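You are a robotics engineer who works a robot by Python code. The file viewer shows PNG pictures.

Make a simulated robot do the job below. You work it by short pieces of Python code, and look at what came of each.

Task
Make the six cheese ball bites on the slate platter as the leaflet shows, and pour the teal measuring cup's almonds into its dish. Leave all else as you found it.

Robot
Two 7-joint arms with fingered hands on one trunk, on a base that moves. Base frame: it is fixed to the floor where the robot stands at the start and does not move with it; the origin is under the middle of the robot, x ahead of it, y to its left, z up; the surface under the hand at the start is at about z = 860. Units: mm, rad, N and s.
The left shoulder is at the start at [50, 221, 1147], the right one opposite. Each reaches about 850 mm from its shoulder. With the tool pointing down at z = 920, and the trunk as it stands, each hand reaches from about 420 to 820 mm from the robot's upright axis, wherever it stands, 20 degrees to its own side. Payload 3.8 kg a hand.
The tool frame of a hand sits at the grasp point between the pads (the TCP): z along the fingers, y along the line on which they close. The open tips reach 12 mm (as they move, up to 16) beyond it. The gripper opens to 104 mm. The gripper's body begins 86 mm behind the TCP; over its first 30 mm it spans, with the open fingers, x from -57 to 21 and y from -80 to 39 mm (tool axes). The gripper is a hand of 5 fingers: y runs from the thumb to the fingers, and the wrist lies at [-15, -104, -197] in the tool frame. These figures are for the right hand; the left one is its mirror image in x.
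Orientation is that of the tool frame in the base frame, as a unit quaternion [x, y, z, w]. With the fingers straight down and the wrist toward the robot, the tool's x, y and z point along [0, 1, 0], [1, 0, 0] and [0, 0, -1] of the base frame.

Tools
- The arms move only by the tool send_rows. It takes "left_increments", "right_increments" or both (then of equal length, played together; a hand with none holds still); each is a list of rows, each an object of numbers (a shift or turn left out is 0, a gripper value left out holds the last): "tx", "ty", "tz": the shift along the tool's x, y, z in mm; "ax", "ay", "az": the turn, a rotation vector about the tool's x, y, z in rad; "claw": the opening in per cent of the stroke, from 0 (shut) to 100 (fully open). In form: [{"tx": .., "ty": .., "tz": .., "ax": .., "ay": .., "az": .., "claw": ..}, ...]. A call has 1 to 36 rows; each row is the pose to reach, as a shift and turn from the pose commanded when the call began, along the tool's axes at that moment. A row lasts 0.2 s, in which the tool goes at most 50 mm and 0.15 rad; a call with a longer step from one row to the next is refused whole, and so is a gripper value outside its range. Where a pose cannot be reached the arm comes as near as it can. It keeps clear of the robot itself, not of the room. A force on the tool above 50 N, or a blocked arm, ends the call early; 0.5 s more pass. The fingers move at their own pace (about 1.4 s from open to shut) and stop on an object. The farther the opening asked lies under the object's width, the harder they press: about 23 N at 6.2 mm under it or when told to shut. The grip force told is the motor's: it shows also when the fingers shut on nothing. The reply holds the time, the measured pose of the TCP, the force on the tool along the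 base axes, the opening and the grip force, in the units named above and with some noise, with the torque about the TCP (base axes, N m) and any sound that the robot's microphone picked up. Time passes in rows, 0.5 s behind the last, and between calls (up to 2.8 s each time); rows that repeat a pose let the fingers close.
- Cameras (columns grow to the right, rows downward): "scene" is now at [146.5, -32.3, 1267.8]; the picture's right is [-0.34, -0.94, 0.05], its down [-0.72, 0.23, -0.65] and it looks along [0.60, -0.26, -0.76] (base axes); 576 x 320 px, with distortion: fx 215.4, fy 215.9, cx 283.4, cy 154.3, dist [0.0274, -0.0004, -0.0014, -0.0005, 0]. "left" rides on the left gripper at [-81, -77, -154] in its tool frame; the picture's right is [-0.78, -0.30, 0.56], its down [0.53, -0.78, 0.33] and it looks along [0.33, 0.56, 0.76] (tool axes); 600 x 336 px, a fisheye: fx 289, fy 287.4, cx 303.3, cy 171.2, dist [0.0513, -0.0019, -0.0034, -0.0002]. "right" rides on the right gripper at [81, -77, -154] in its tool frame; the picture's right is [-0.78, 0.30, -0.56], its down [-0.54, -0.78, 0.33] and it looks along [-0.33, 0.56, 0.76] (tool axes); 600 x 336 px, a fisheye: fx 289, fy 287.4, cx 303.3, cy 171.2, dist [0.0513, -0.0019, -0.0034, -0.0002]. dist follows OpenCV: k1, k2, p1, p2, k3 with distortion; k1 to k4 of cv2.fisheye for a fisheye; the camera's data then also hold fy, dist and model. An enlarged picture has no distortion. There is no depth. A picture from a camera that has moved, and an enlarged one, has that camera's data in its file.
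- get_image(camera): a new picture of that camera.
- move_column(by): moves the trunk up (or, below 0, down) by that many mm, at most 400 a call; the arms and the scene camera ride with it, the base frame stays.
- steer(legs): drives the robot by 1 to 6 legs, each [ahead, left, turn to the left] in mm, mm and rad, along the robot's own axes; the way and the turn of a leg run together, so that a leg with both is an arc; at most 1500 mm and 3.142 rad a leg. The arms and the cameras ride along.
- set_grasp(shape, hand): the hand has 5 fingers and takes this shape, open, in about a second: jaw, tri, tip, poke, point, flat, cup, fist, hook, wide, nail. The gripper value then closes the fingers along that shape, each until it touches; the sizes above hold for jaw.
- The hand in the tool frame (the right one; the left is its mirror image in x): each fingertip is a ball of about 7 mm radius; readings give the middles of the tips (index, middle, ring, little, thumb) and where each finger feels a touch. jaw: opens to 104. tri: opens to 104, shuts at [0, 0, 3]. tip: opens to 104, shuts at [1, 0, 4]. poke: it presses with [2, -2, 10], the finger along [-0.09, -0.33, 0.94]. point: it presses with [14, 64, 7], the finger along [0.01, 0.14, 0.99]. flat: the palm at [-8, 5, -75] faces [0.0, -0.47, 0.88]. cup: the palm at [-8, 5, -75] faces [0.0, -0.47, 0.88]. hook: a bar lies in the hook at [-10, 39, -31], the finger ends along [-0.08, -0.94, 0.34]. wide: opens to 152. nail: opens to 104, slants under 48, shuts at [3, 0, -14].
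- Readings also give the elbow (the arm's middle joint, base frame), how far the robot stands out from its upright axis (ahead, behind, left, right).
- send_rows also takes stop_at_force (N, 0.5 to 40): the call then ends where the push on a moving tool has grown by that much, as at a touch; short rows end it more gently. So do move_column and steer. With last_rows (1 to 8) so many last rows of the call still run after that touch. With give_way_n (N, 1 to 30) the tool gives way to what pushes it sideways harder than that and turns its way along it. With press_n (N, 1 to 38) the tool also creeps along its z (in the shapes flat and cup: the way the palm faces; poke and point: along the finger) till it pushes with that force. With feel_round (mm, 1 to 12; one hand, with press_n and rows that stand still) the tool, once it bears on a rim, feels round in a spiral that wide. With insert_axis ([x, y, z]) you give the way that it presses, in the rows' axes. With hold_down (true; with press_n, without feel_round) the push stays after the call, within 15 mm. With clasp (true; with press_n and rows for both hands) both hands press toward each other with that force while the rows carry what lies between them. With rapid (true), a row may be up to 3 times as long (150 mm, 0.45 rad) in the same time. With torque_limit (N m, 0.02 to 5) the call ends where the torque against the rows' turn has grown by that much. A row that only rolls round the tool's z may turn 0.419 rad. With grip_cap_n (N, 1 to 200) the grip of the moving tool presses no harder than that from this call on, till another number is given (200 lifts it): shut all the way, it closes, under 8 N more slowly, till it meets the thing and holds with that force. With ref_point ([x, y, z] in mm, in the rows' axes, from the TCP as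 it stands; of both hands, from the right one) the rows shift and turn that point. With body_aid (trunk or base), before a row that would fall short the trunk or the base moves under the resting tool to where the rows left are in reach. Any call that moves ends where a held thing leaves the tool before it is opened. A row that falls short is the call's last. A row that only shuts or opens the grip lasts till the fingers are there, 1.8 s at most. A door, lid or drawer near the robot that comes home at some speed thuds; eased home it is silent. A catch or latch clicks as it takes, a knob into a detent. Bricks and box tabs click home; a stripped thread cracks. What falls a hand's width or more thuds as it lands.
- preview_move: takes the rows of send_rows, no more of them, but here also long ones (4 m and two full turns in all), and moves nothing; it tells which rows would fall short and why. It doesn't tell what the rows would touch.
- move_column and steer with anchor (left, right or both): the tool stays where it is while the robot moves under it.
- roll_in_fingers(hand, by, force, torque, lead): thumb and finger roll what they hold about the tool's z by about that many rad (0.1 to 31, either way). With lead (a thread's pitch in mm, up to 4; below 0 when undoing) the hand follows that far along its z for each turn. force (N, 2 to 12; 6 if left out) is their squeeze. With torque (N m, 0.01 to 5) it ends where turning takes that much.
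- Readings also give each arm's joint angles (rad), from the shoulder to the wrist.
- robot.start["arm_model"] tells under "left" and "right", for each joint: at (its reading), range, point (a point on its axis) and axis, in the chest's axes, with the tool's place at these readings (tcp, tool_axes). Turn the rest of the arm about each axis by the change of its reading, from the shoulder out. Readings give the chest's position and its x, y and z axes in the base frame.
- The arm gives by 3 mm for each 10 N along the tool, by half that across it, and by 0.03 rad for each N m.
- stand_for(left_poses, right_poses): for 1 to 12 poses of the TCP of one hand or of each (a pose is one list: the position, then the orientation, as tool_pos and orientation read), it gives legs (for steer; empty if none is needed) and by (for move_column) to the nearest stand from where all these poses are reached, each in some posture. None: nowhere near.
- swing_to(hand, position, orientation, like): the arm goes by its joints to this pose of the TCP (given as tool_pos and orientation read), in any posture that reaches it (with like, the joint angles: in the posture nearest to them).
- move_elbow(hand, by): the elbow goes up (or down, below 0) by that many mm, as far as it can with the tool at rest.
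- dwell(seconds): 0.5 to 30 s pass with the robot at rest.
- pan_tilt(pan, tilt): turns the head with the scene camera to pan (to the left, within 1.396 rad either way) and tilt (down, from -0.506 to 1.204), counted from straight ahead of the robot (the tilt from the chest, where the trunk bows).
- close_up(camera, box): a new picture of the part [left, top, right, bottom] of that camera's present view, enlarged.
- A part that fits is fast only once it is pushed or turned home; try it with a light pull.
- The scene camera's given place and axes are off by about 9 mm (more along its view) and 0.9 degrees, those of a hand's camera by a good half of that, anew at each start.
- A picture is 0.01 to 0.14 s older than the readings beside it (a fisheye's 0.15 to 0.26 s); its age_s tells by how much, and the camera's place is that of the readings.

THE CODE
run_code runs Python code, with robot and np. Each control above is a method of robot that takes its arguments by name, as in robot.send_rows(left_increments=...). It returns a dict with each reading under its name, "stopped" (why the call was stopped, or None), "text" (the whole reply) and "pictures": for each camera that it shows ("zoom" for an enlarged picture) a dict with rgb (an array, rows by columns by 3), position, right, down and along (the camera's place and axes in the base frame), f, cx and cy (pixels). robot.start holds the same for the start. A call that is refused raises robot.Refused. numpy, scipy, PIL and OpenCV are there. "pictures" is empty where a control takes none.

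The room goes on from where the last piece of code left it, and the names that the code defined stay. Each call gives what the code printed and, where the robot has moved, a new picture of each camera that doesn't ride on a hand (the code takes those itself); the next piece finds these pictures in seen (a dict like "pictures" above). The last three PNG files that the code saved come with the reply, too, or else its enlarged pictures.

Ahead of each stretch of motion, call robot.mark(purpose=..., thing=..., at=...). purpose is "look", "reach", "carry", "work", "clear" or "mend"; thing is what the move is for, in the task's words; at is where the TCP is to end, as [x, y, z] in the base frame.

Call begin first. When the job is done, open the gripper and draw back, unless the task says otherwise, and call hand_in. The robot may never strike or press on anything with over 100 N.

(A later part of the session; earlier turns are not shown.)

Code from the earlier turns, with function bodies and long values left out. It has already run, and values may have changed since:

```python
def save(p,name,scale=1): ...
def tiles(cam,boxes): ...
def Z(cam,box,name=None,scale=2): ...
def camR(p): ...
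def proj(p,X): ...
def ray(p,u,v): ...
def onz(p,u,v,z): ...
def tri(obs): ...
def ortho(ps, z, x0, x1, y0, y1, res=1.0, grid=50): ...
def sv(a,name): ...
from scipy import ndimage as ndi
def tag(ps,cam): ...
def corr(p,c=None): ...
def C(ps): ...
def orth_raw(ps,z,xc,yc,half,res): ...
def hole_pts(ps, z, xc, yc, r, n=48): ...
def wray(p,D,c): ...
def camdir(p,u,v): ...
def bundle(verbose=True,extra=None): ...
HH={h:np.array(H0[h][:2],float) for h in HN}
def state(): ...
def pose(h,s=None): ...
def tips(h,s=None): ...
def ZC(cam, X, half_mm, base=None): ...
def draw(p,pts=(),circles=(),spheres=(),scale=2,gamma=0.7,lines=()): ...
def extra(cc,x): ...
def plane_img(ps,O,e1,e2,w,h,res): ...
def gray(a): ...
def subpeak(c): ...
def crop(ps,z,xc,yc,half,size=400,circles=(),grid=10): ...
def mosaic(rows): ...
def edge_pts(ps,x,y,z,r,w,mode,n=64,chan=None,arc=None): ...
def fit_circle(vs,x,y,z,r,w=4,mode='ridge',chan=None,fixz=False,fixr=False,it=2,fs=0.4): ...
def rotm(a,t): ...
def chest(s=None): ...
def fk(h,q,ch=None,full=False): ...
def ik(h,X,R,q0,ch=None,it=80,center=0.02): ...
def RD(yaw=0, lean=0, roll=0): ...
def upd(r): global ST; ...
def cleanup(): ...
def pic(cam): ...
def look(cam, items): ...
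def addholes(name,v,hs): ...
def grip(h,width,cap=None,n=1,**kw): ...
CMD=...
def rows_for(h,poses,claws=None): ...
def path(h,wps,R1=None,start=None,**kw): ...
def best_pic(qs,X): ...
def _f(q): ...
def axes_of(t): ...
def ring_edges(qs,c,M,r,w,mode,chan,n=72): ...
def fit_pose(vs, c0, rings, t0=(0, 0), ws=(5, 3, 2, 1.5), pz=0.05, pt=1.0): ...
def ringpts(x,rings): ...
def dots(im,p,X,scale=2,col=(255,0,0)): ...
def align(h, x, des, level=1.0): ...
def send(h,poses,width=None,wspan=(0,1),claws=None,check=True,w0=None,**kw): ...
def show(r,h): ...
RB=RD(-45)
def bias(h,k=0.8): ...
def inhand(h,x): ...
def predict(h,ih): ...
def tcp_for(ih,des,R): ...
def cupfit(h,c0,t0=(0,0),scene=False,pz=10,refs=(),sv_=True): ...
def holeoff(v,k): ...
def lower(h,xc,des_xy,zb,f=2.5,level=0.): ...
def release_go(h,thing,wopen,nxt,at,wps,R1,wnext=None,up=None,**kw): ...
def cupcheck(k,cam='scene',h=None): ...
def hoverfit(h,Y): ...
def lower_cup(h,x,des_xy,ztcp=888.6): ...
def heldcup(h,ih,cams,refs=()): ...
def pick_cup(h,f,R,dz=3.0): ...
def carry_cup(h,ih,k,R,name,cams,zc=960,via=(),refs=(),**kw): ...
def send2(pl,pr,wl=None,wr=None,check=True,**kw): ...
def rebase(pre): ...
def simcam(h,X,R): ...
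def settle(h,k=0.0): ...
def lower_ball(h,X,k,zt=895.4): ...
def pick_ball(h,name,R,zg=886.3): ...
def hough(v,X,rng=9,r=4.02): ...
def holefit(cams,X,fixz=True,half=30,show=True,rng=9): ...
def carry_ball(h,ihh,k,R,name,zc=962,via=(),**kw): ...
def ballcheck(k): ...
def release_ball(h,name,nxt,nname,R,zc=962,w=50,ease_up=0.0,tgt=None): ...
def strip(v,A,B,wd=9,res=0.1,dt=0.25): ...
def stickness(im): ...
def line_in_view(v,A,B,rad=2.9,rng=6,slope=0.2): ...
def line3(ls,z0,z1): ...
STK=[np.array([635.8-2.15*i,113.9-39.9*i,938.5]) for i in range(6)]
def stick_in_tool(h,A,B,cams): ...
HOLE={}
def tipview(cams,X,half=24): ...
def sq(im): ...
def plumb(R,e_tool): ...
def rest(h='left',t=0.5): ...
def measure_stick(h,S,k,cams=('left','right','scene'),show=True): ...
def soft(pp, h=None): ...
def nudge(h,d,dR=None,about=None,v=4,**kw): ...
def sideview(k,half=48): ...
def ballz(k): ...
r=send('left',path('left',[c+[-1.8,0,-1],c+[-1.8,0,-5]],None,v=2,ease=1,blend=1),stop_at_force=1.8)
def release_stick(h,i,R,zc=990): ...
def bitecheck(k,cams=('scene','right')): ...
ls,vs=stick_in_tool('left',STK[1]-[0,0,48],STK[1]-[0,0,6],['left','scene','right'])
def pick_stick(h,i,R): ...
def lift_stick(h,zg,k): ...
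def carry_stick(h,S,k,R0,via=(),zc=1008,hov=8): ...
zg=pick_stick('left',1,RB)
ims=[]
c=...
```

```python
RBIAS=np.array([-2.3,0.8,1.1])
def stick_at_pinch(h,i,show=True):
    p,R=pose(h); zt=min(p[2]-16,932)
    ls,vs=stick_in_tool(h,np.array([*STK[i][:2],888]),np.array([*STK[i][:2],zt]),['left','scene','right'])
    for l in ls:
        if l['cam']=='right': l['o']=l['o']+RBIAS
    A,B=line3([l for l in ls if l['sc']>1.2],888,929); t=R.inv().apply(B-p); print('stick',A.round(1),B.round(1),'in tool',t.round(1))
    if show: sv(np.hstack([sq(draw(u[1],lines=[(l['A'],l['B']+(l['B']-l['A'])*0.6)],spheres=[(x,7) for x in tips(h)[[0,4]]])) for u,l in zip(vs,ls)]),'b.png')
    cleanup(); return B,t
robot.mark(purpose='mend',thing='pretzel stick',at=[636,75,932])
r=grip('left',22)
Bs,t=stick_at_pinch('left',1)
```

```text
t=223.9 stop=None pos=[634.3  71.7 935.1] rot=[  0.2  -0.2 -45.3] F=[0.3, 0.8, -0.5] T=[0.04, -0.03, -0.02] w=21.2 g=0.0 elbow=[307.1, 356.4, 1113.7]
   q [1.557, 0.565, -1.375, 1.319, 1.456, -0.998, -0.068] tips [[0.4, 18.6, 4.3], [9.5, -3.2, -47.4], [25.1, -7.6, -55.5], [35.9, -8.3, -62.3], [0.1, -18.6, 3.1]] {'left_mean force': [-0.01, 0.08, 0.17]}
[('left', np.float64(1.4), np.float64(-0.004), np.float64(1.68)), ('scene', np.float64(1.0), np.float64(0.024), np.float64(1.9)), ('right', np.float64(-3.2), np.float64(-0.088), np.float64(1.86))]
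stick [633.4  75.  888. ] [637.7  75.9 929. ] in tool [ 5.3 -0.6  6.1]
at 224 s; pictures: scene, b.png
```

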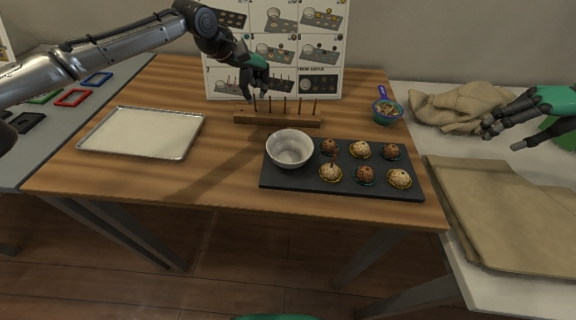

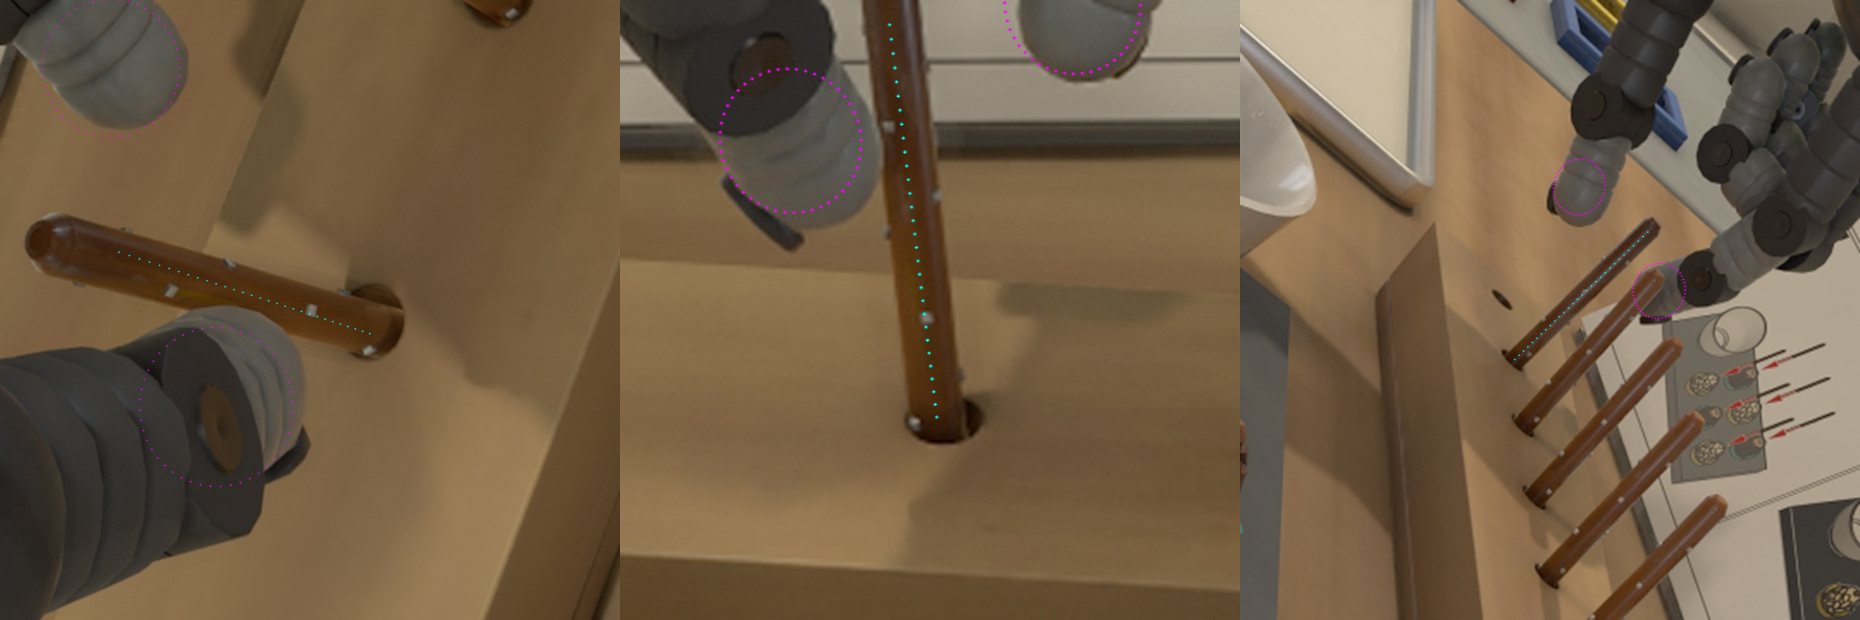

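```python
AIM=np.array([-2.2,-0.6])
def centre_pinch(h,t,dz=0):
    p,R=pose(h); d=R.apply([t[0]-AIM[0],t[1]-AIM[1],0]); d[2]=dz
    return nudge(h,d,v=6)
r=centre_pinch('left',t,-2.5)
Bs,t=stick_at_pinch('left',1)
```

```text
t=225.1 stop=None pos=[639.7  79.2 931.3] rot=[  0.2  -0.2 -45.3] F=[-0.1, 0.1, 0.2] T=[-0.02, -0.03, -0.01] w=21.3 g=0.0 elbow=[311.0, 352.6, 1111.4]
   q [1.548, 0.564, -1.37, 1.293, 1.466, -0.995, -0.099] tips [[0.4, 18.6, 4.3], [9.5, -3.2, -47.4], [25.1, -7.6, -55.5], [35.9, -8.3, -62.3], [0.1, -18.6, 3.1]] {}
   n 5 err [-1.9  1.1  0.4]
[('left', np.float64(2.5), np.float64(0.012), np.float64(1.95)), ('scene', np.float64(0.9), np.float64(0.012), np.float64(1.95)), ('right', np.float64(-3.2), np.float64(-0.08), np.float64(1.84))]
stick [634.1  75.6 888. ] [638.   76.5 929. ] in tool [-3.1  0.7  2.3]
at 225 s; pictures: scene, b.png
```

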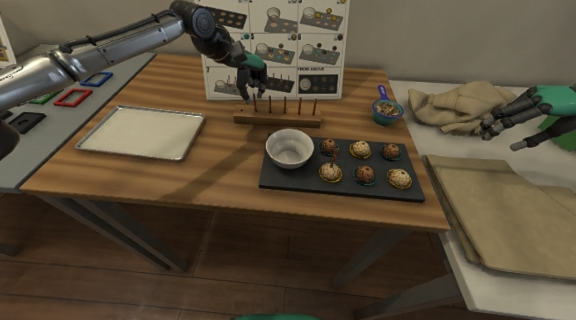

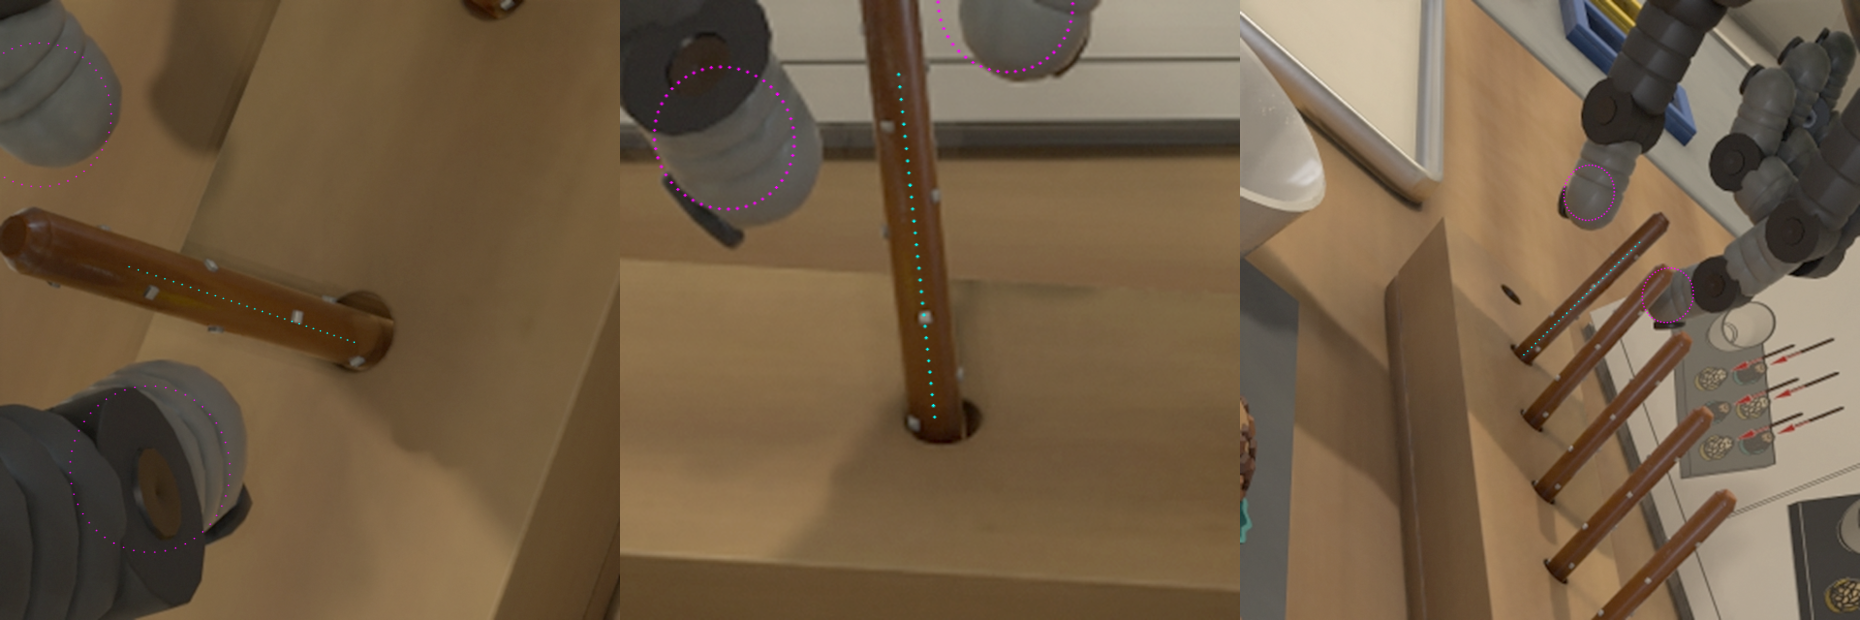

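```python
def pinch(h):
    r=grip(h,0,cap=8); ok=r.get(h+'_touch') and r[h+'_touch'][0] and r[h+'_touch'][4]
    if ok:
        T=np.array([r[h+'_touch'][i] for i in (0,4)]); F=np.array(r[h+'_fingertips'])[[0,4]]; print('touch minus tip, x:',(T-F)[:,0].round(1))
    ims=[]
    for c in ('left','scene'):
        u=look(c,[(pose(h)[0]-[0,0,8],28)]); ims.append(sq(draw(u[1])))
    sv(np.hstack(ims),'c.png'); cleanup()
    assert ok
    return pose(h)[0][2]
zg=pinch('left')
```

```text
t=226.6 stop=None pos=[639.6  79.1 931.3] rot=[  0.2  -0.2 -45.3] F=[0.4, 0.2, -0.1] T=[0.0, 0.03, -0.01] w=4.2 g=7.7 elbow=[311.0, 352.6, 1111.4]
   q [1.548, 0.564, -1.37, 1.293, 1.464, -0.995, -0.099] tips [[-1.3, 7.5, 3.7], [9.0, -3.5, -52.4], [25.2, -6.8, -60.3], [35.8, -8.2, -65.9], [-0.2, -7.4, 2.6]] {'left_mean force': [0.21, 0.08, 0.19], 'left_touch': [[-1.7, 3.3, 3.1], None, None, None, [-0.9, -1.6, 2.2]]}
touch minus tip, x: [-0.4 -0.7]
at 227 s; pictures: scene, c.png
```

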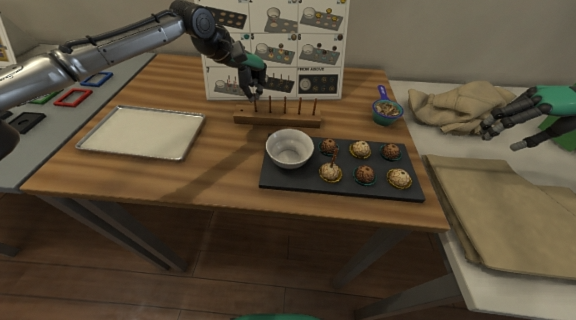

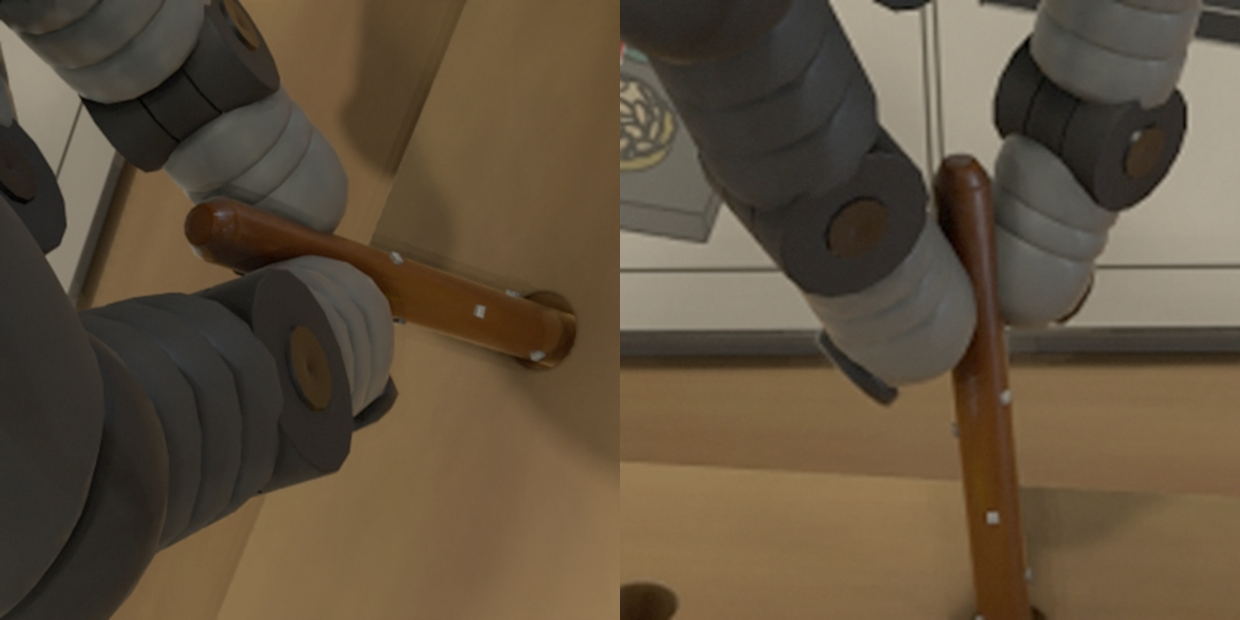

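```python
def lift_stick(h,zg,k,lean=(0,0)):
    robot.mark(purpose='carry',thing='pretzel stick',at=[float(HOLE[k][0]),float(HOLE[k][1]),953])
    c=CMD[h][0]
    r=send(h,soft(path(h,[c+np.array([lean[0],lean[1],1])*38],None,v=12),h)); assert not r['stopped']
    p,R=pose(h); top=p+R.apply([-1,0,0])
    ls,vs=stick_in_tool(h,top-[0,0,60],top-[0,0,20],['left','scene','right'])
    for l in ls:
        if l['cam']=='right': l['o']=l['o']+RBIAS
    A,B=line3([l for l in ls if l['sc']>1.1],top[2]-60,top[2]); e=(A-B)/np.linalg.norm(A-B); L=67.4+(zg-932.6)
    S=(R.inv().apply(B+e*L-p),R.inv().apply(e)); print('stick in tool',S[0].round(1),S[1].round(3))
    sv(np.hstack([sq(draw(u[1],lines=[(l['A'],l['B'])],pts=[B+e*L])) for u,l in zip(vs,ls)]),'b.png'); cleanup()
    return S
S=lift_stick('left',zg,'F2',(0.08,0.02))
```

```text
t=228.6 stop=None pos=[643.4  77.7 969.4] rot=[  0.2  -0.2 -45.3] F=[0.1, 0.1, 0.3] T=[-0.04, 0.03, 0.01] w=2.9 g=7.9 elbow=[310.6, 350.6, 1126.0]
   q [1.6, 0.55, -1.333, 1.271, 1.489, -1.07, -0.106] tips [[-2.3, 7.8, 4.6], [9.4, -1.9, -59.3], [24.9, -5.1, -64.9], [36.7, -4.3, -70.2], [-0.3, -7.5, 2.9]] {'left_touch': [[-1.7, 3.9, 2.1], None, None, None, [-0.9, -2.1, 3.2]]}
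   n 8 err [-1.3 -1.2  0.5]
[('left', np.float64(-1.9), np.float64(0.036), np.float64(1.92)), ('scene', np.float64(-2.0), np.float64(0.02), np.float64(2.0)), ('right', np.float64(2.4), np.float64(-0.1), np.float64(1.93))]
stick in tool [-10.9  -4.4  65.4] [-0.125 -0.062  0.99 ]
at 229 s; pictures: scene, b.png
```

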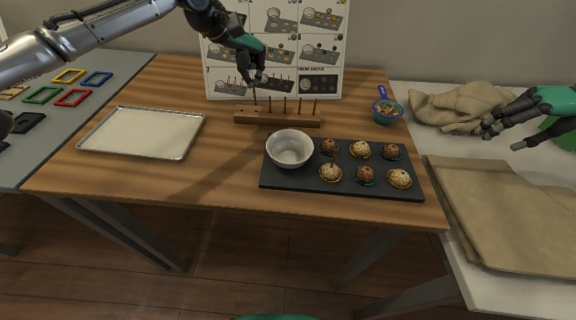

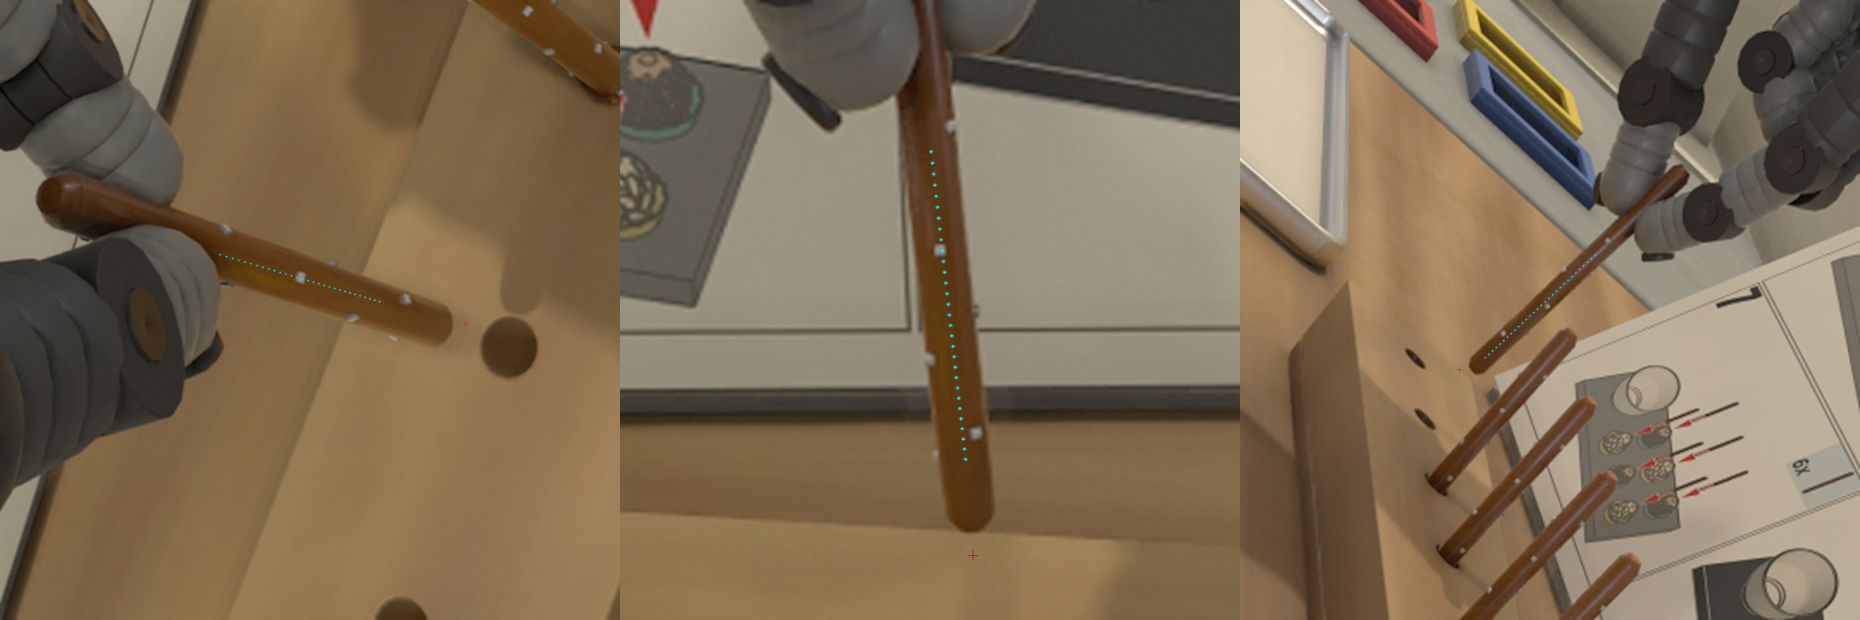

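```python
RBIAS=np.array([-0.6,0,0]); AIM=np.array([-1.3,-0.3])
STK=[np.array([637.0-2.15*i,113.9-39.9*i,938.5]) for i in range(6)]
S=(S[0]+[1.3,1.3,0],S[1])
A,B=carry_stick('left',S,'F2',RB)
```

```text
t=232.0 stop=None pos=[ 426.1 -179.9  980.7] rot=[  5.2  -6.  -45.3] F=[-0.2, -0.6, -0.5] T=[0.0, 0.0, 0.0] w=4.2 g=4.3 elbow=[342.1, 226.6, 1158.9]
   q [1.754, 0.112, -1.531, 1.784, 0.988, -1.25, 0.934] tips [[-0.4, 9.2, 4.3], [9.2, -2.8, -54.1], [25.2, -5.8, -62.0], [35.8, -6.5, -68.2], [-1.7, -8.2, 2.8]] {'left_touch': [[-2.1, 3.8, 3.1], None, None, None, [-1.8, -1.9, 3.4]]}
   n 16 err [-3.3  1.3  0.6]
  left hole sc 0.99 anchor [-0.3  1.6 -0.1] stick c -3.5 m 0.016 sc 1.88
  right hole sc 1.0 anchor [-2.4  0.9  1. ] stick c -1.7 m 0.0 sc 2.0
  scene hole sc 0.99 anchor [-0.1 -0.2  0. ] stick c -2.0 m -0.044 sc 2.0
['left', 'right', 'scene'] axis at hole level: off [-1.2 -1.6] top leans (x,y) deg [-0.8 -0.4] tip above 8.6
at 232 s; pictures: scene, a.png
```

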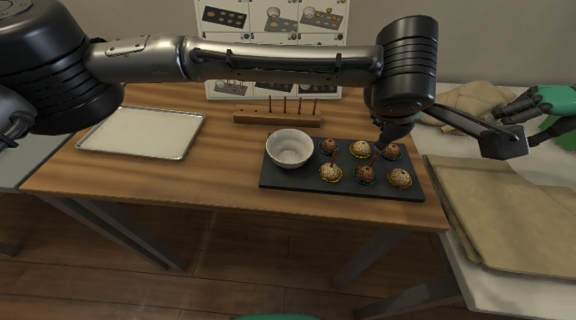

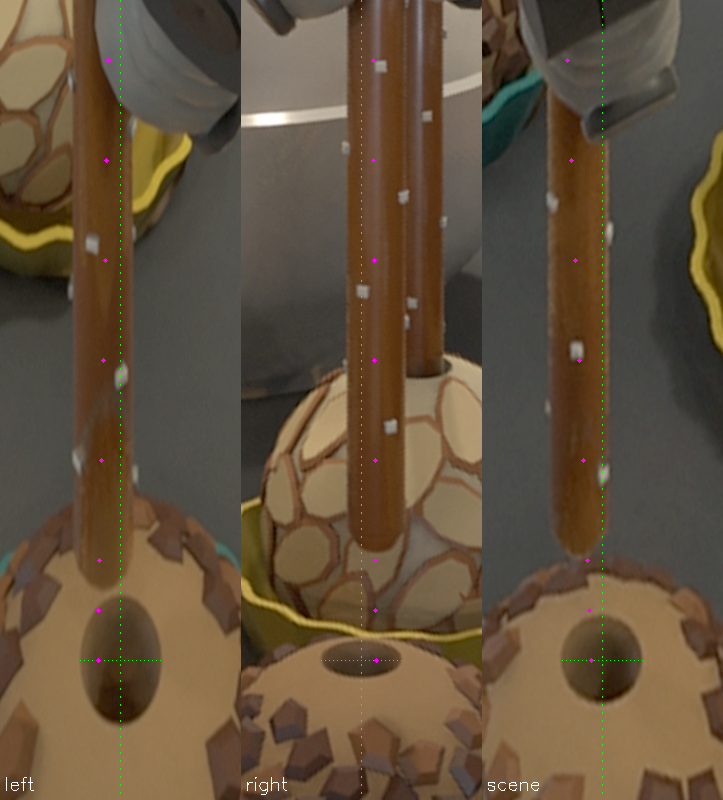

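```python
def line_in_view(v,A,B,rad=2.9,rng=6,slope=0.2):
    im,t,s,e,n,o=strip(v,A,B,wd=rng+rad+3); g=ndi.gaussian_filter(stickness(im),(2,2.5)); d=np.gradient(g,axis=1)*10
    sat=np.maximum(np.abs(d).max(1,keepdims=True)*0.8,0.3); d=np.tanh(d/sat)*1.15
    k=int(round(rad/0.1)); sc=np.roll(d,k,1)-np.roll(d,-k,1); tm=t.mean(); best=(-9,0,0); I=np.arange(len(t))
    cs=np.arange(-rng,rng,0.1)
    for m in np.arange(-slope,slope+1e-6,0.004):
        J=(cs[:,None]+m*(t-tm)[None,:]-s[0])/0.1; val=ndi.map_coordinates(sc,[np.broadcast_to(I,J.shape),J],order=1,mode='nearest').mean(1)
        j=np.argmax(val)
        if val[j]>best[0]: best=(val[j],cs[j],m)
    sc_,c,m=best; A2=np.array(A)+n*(c+m*(0-tm)); B2=np.array(A)+e*t[-1]+n*(c+m*(t[-1]-tm))
    N=np.cross(A2-o,B2-o); N/=np.linalg.norm(N)
    return dict(A=A2,B=B2,N=N,o=o,sc=sc_,c=c,m=m)
robot.mark(purpose='work',thing='pretzel stick',at=[427,-179,951])
r=nudge('left',[1.3,1.6,-7.5])
A,B=measure_stick('left',S,'F2')
```

```text
t=233.4 stop=None pos=[ 427.1 -180.   972.3] rot=[  5.2  -6.  -45.3] F=[-0.4, 0.5, -0.3] T=[0.02, 0.01, -0.06] w=3.7 g=3.4 elbow=[342.9, 228.5, 1156.6]
   q [1.74, 0.119, -1.543, 1.789, 0.97, -1.241, 0.937] tips [[-0.4, 9.2, 4.3], [9.2, -2.8, -54.1], [25.2, -5.8, -62.0], [36.6, -5.7, -66.6], [-0.6, -8.2, 3.2]] {'left_touch': [[-0.9, 3.6, 3.5], None, None, None, [-1.0, -2.2, 3.5]]}
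   n 5 err [-3.6 -0.4 -0.3]
  left hole sc 0.89 anchor [0.9 1.9 0.6] stick c -1.2 m 0.0 sc 1.57
  right hole sc 0.99 anchor [-2.3  0.9  1.1] stick c -3.1 m 0.024 sc 1.68
  scene hole sc 0.85 anchor [ 0.1 -0.1  0.2] stick c 0.6 m -0.016 sc 1.71
['left', 'right', 'scene'] axis at hole level: off [1.7 0.5] top leans (x,y) deg [-1.1  0. ] tip above 0.2
at 233 s; pictures: scene, a.png
```

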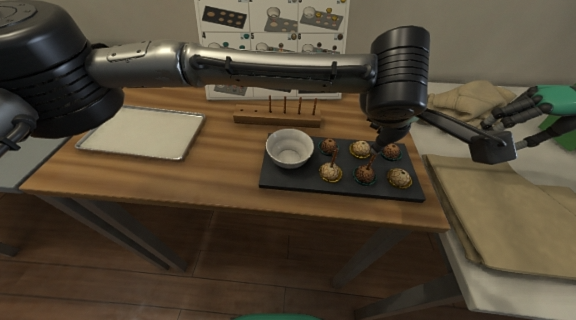

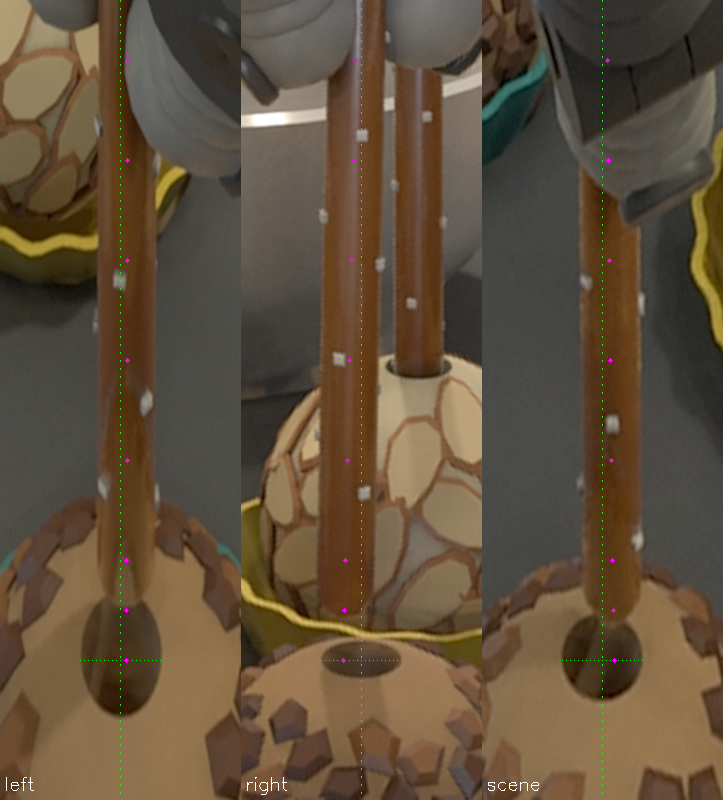

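```python
print(S, CMD['left'], pose('left'))
```

```text
(array([-9.6309, -3.0853, 65.4495]), array([-0.1247, -0.0619,  0.9903])) (array([ 430.694 , -179.5716,  972.6042]), Rotation.from_matrix(array([[ 0.6988,  0.703 ,  0.1319],
                            [ 0.7043, -0.7085,  0.0444],
                            [ 0.1247,  0.0619, -0.9903]]))) (array([ 427.1, -180. ,  972.3]), Rotation.from_matrix(array([[ 0.7038,  0.6989,  0.1275],
                            [ 0.7002, -0.7127,  0.0416],
                            [ 0.1199,  0.06  , -0.991 ]])))
at 233 s; pictures: none, as the robot has not moved
```

```python
A,B=measure_stick('left',S,'F2'); sideview('F2')
```

```text
left hole sc 0.89 anchor [0.9 1.9 0.6] stick c -1.2 m 0.008 sc 1.58
  right hole sc 0.99 anchor [-2.3  0.9  1.1] stick c -3.1 m 0.024 sc 1.68
  scene hole sc 0.85 anchor [ 0.1 -0.   0.1] stick c 0.6 m -0.016 sc 1.71
['left', 'right', 'scene'] axis at hole level: off [1.8 0.4] top leans (x,y) deg [-1.2  0.3] tip above 0.2
at 233 s; pictures: a.png, b.png
```

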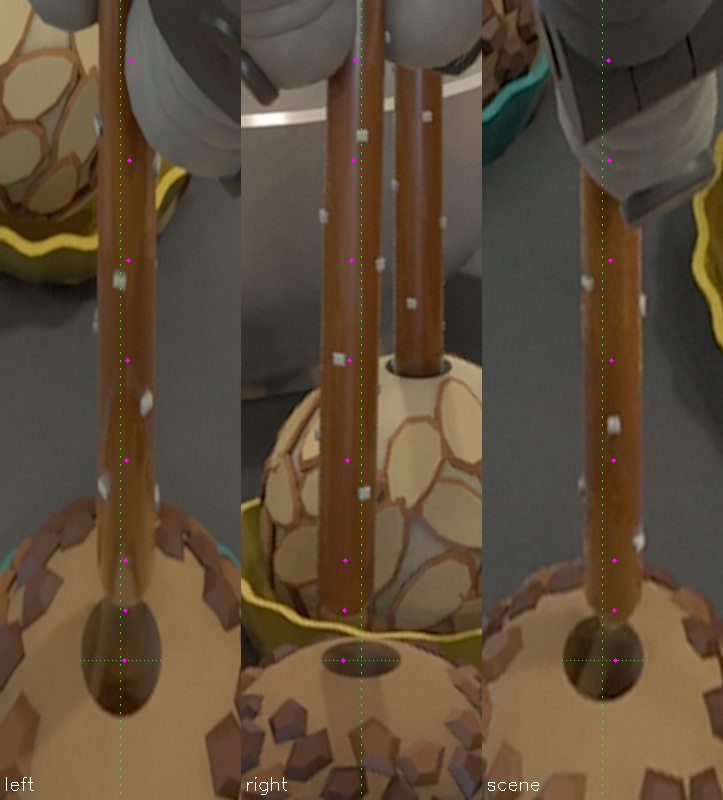

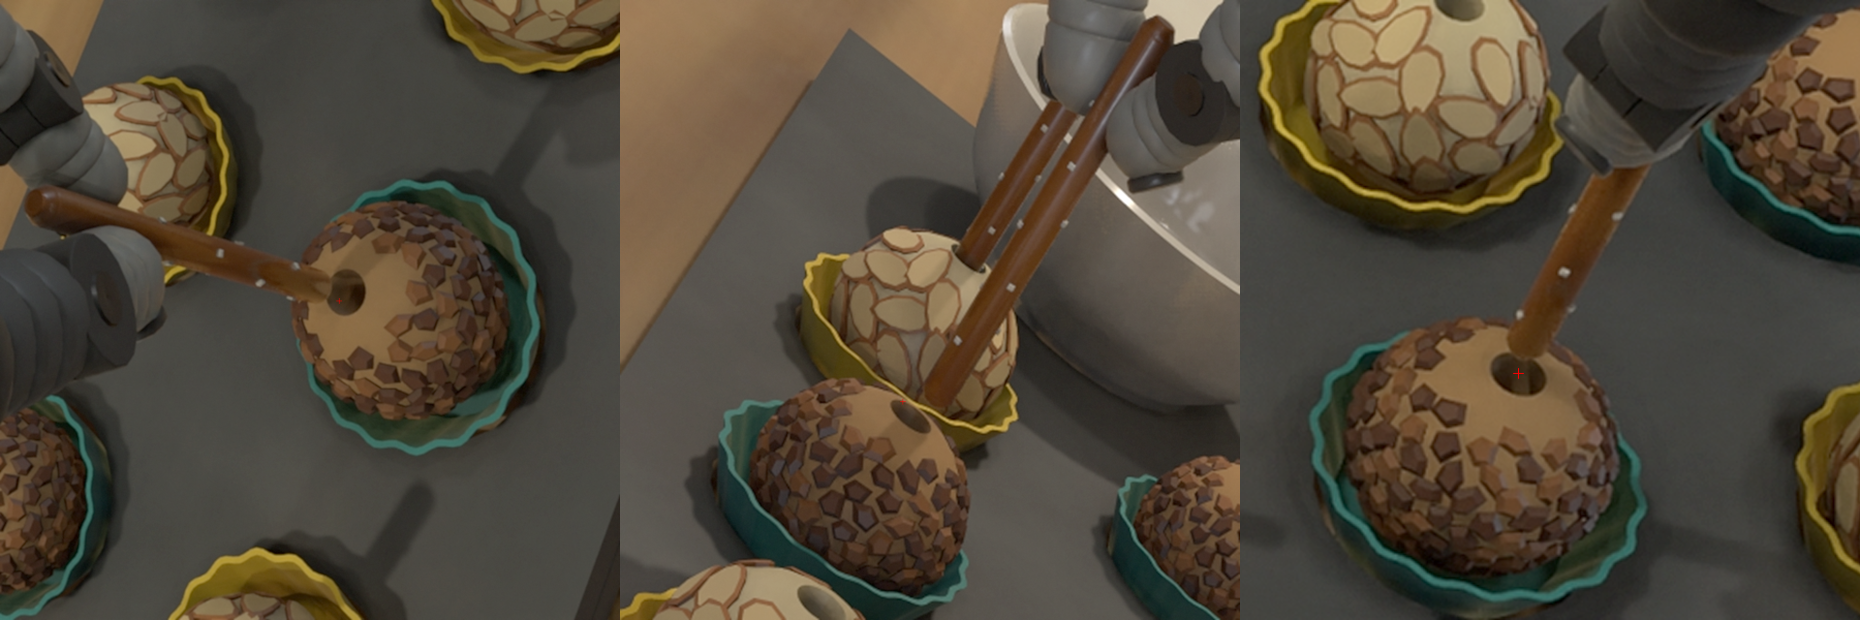

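```python
robot.mark(purpose='work',thing='pretzel stick',at=[426,-180,949])
c=CMD['left'][0].copy()
r=send('left',path('left',[c+[-1.5,-0.4,-1.5],c+[-1.5,-0.4,-33]],None,v=4,ease=1,blend=0.5),stop_at_force=2.0)
print(r['text'])
sideview('F2')
```

```text
t=235.7 stop=stopped in row 9 (left hand): the force on the tool changed by as much as was asked; the commanded pose now lies on the row's line, as far along as the tool got pos=[ 426.8 -178.7  951.2] rot=[  5.2  -6.  -45.3] F=[0.6, 0.3, -0.3] T=[-0.01, -0.01, -0.01] w=3.7 g=5.1 elbow=[342.6, 228.1, 1143.4]
   q [1.703, 0.119, -1.574, 1.792, 0.922, -1.22, 0.956] tips [[-0.4, 9.2, 4.3], [8.9, -3.0, -55.8], [25.3, -4.7, -62.8], [37.2, -6.4, -67.6], [-0.6, -8.2, 3.2]] {'left_touch': [[-2.6, 4.2, 2.9], None, None, None, [-2.0, -2.3, 2.8]], 'heard': 'snap'}
   n 10 err [-2.4  1.3 11.6]
time_s: 235.7
left_tool_pos: [426.8, -178.7, 951.2]
left_orientation: [0.923, 0.379, 0.067, 0.005]
left_wrist_force: [0.6, 0.3, -0.3]
left_torque: [-0.01, -0.01, -0.01]
left_width: 3.7
left_grip_force: 5.1
left_shape: tip
left_fingertips: [[-0.4, 9.2, 4.3], [8.9, -3.0, -55.8], [25.3, -4.7, -62.8], [37.2, -6.4, -67.6], [-0.6, -8.2, 3.2]]
left_touch: [[-2.6, 4.2, 2.9], -, -, -, [-2.0, -2.3, 2.8]]
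left_joint angles: [1.703, 0.119, -1.574, 1.792, 0.922, -1.22, 0.956]
left_elbow: [342.6, 228.1, 1143.4]
right_tool_pos: [471.1, -450.7, 956.7]
right_orientation: [0.103, 0.982, 0.157, 0.016]
right_wrist_force: [0.2, 0.1, -0.1]
right_torque: [-0.01, 0.02, 0.0]
right_width: 56.4
right_grip_force: 0.0
right_shape: tri
right_fingertips: [[8.8, 34.5, 4.1], [-9.1, 34.7, 3.5], [-25.6, -7.6, -55.7], [-36.0, -8.1, -61.4], [-0.2, -36.3, 3.2]]
right_joint angles: [0.796, 1.126, -0.251, 1.094, 2.028, -1.787, -1.464]
right_elbow: [155.2, -481.7, 1058.7]
left joints allow a turn about the tool's z of: [2.094, -1.571]
trunk travel left (down, up): [-225.0, 232.0]
robot x, y, heading: [1.5, -0.2, 0.001]
stands out: [531.0, 318.0, 301.0, 667.0]
chest position: [9.3, 0.3, 1151.7]
chest axes: [[0.9899, 0.0026, -0.1416], [-0.0026, 1.0, 0.0002], [0.1416, 0.0002, 0.9899]]
head pan, tilt: [0.002, 0.721]
heard: snap
stopped in row 9 (left hand): the force on the tool changed by as much as was asked; the commanded pose now lies on the row's line, as far along as the tool got
at 236 s; pictures: scene, b.png
```

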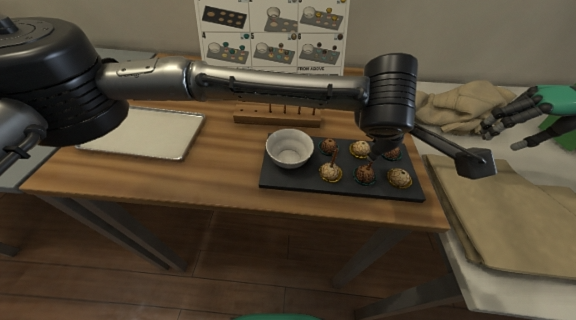

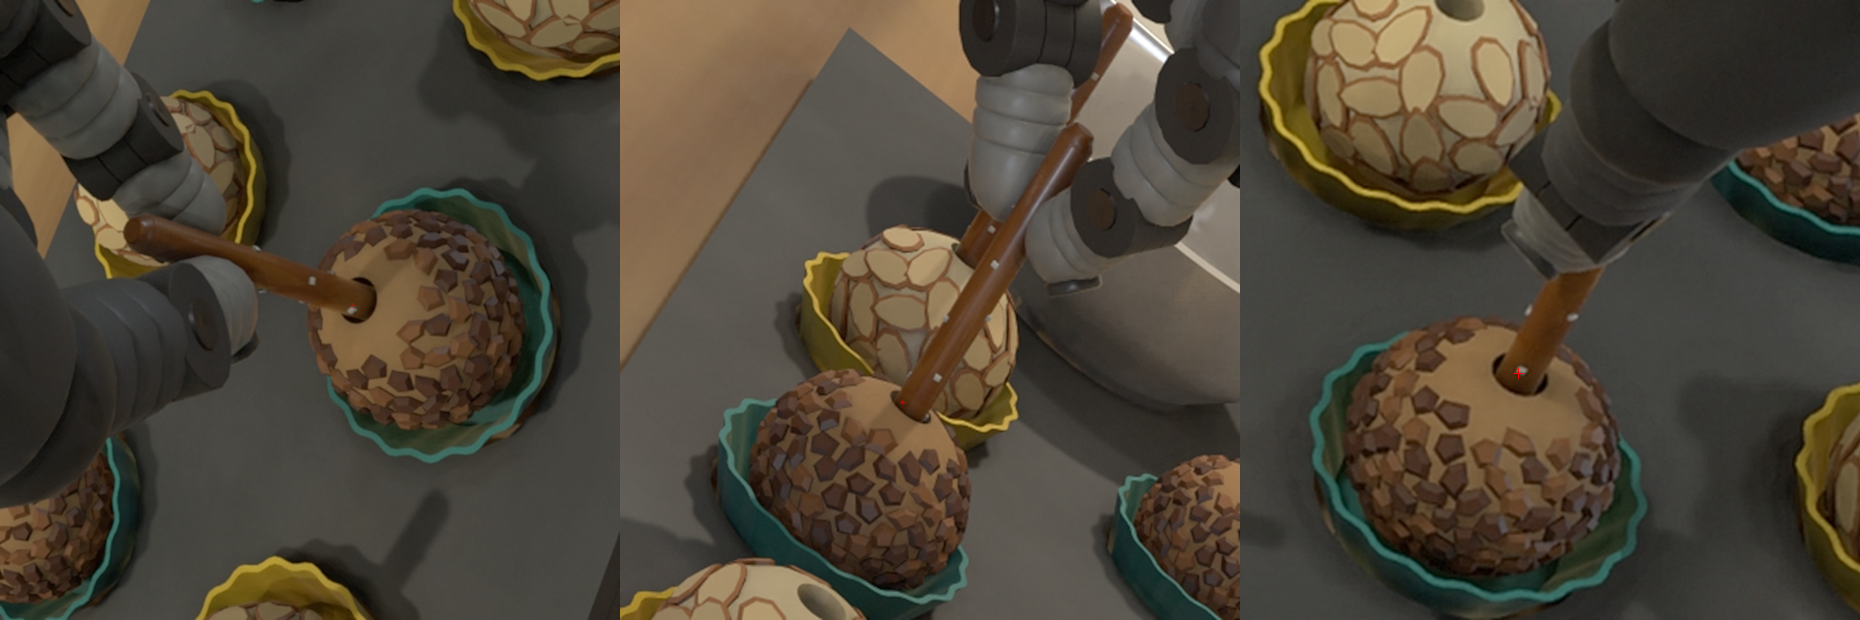

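```python
robot.mark(purpose='work',thing='pretzel stick',at=[427,-179,954])
r=nudge('left',[0,0,2.5]); print(r['left_wrist_force'])
bitecheck('F2')
```

```text
t=236.9 stop=None pos=[ 425.6 -179.7  953.2] rot=[  5.2  -6.  -45.3] F=[-0.1, 0.7, -0.7] T=[0.0, 0.0, -0.04] w=2.6 g=3.6 elbow=[340.3, 227.3, 1143.8]
   q [1.705, 0.119, -1.569, 1.794, 0.925, -1.225, 0.956] tips [[-0.4, 9.2, 4.3], [8.6, -3.0, -55.1], [24.9, -5.9, -62.5], [36.2, -5.6, -67.9], [-0.3, -7.8, 1.8]] {'left_touch': [[-1.6, 3.4, 4.5], None, None, None, [-1.7, -2.0, 2.5]]}
   n 4 err [-3.6  0.3 -0.5]
[-0.1, 0.7, -0.7]
at 237 s; pictures: scene, c.png
```

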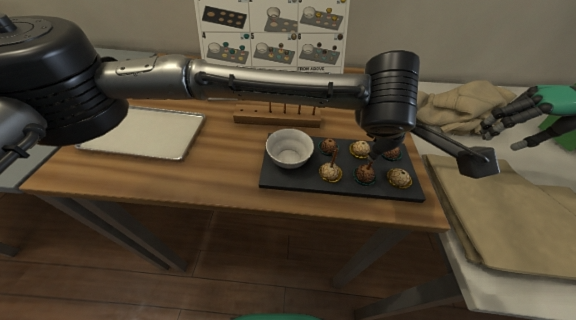

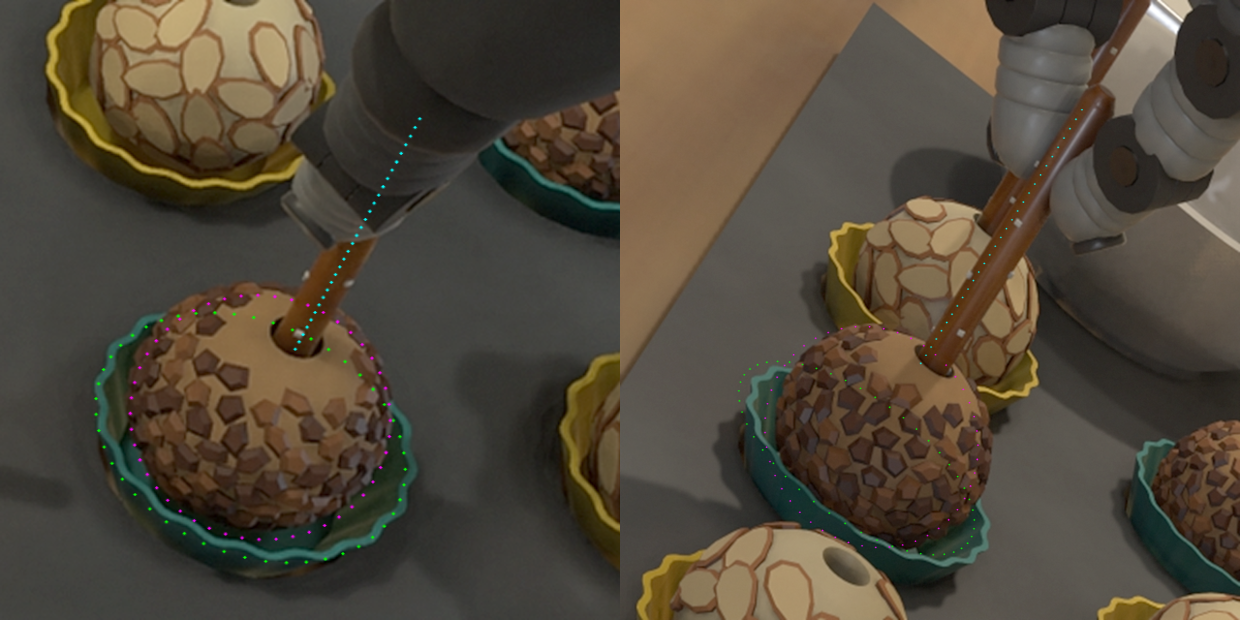

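```python
robot.mark(purpose='carry',thing='cheese ball bite',at=[426,-180,949])
r=send('left',path('left',[CMD['left'][0]+[0,-0.3,-5]],None,v=2.5,ease=1),stop_at_force=1.8)
bitecheck('F2')
```

```text
t=238.1 stop=None pos=[ 425.4 -179.6  949.9] rot=[  5.2  -6.  -45.3] F=[-0.2, 0.7, 0.4] T=[0.0, 0.01, 0.01] w=2.6 g=3.9 elbow=[341.8, 227.2, 1142.8]
   q [1.7, 0.117, -1.574, 1.792, 0.916, -1.222, 0.958] tips [[-0.4, 9.2, 4.3], [8.6, -3.0, -55.1], [24.9, -5.9, -62.5], [36.2, -5.6, -67.9], [-0.3, -7.8, 1.8]] {'left_touch': [[-2.1, 4.2, 3.5], None, None, None, [-1.8, -2.6, 2.8]]}
   n 4 err [-3.8  0.7  1.2]
at 238 s; pictures: scene, c.png
```

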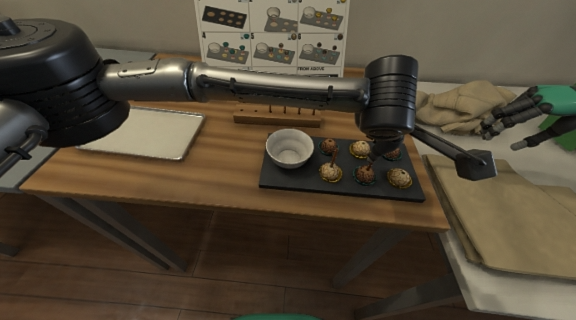

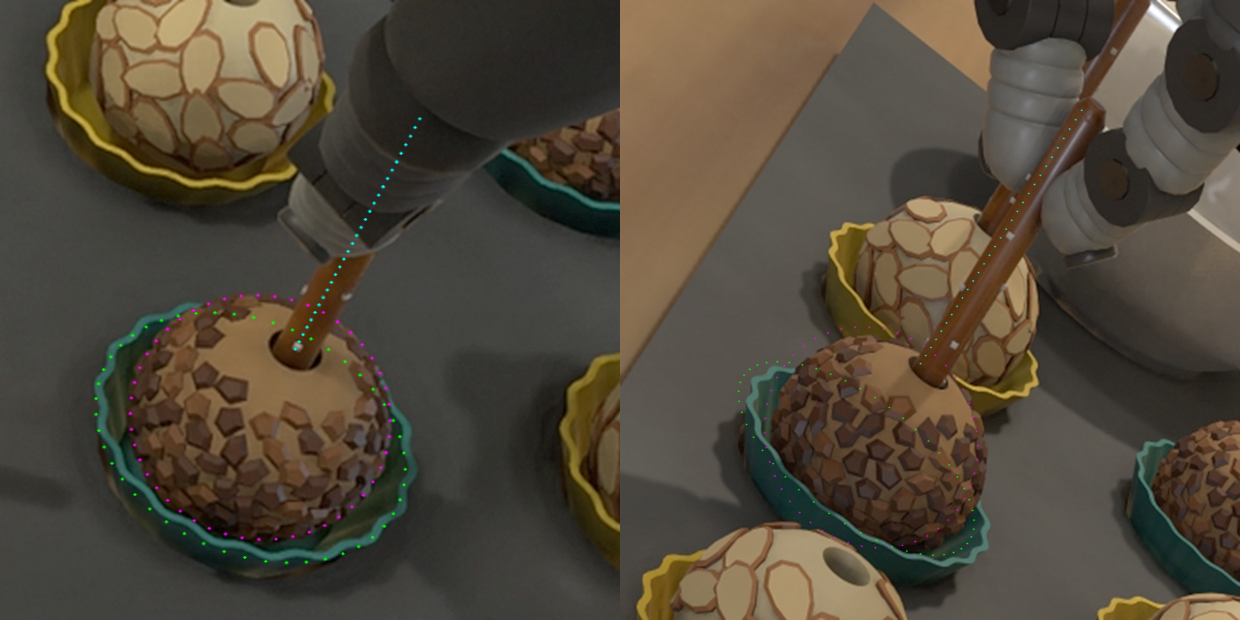

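```python
def release_reach(h,i,R,zc=988,bias=(2.3,-0.3,0),via=()):
    robot.mark(purpose='clear',thing='pretzel stick',at=[float(x) for x in CMD[h][0]+[0,0,35]])
    r=grip(h,24)
    c=CMD[h][0]; s=np.array(STK[i],float)-R.apply([AIM[0],AIM[1],0])+np.array(bias); s[2]=932.3
    robot.mark(purpose='reach',thing='pretzel stick',at=[float(x) for x in s])
    r=send(h,soft(path(h,[(c[0],c[1],zc),*via,(s[0],s[1],zc),s],R,blend=20,v=40,rspan=(0.15,0.7)),h)); assert not r['stopped']
    return stick_at_pinch(h,i)
print(AIM,STK)
Bs,t=release_reach('left',2,RB)
bitecheck('F2')
```

```text
[-1.3 -0.3] [array([637. , 113.9, 938.5]), array([634.85,  74.  , 938.5 ]), array([632.7,  34.1, 938.5]), array([630.55,  -5.8 , 938.5 ]), array([628.4, -45.7, 938.5]), array([626.25, -85.6 , 938.5 ])]
t=239.9 stop=None pos=[ 425.7 -179.8  949.5] rot=[  5.2  -6.  -45.3] F=[-0.4, -0.4, 0.5] T=[-0.03, 0.01, 0.01] w=22.6 g=0.0 elbow=[341.9, 226.6, 1141.4]
   q [1.698, 0.117, -1.574, 1.791, 0.916, -1.22, 0.958] tips [[0.1, 18.8, 4.4], [7.9, -4.0, -47.2], [24.8, -7.2, -56.4], [36.2, -9.4, -61.4], [0.1, -20.2, 3.1]] {'left_mean force': [0.05, 0.01, 0.19]}
t=242.8 stop=None pos=[634.5  36.  933.4] rot=[  0.    0.2 -45.2] F=[0.1, 1.0, -0.3] T=[0.02, 0.04, 0.0] w=22.6 g=0.1 elbow=[318.6, 329.9, 1112.4]
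   q [1.576, 0.48, -1.396, 1.286, 1.421, -0.998, 0.002] tips [[0.1, 18.8, 4.4], [7.9, -4.0, -47.2], [24.3, -7.4, -55.6], [36.2, -9.4, -61.4], [0.1, -20.2, 3.1]] {}
   n 14 err [-1.6  1.5  1.1]
[('left', np.float64(-1.5), np.float64(0.0), np.float64(1.68)), ('scene', np.float64(-0.1), np.float64(0.0), np.float64(1.73)), ('right', np.float64(-0.2), np.float64(0.004), np.float64(1.49))]
stick [632.   33.3 888. ] [631.8  33.3 929. ] in tool [-3.9  0.   4.4]
at 243 s; pictures: scene, b.png, c.png
```

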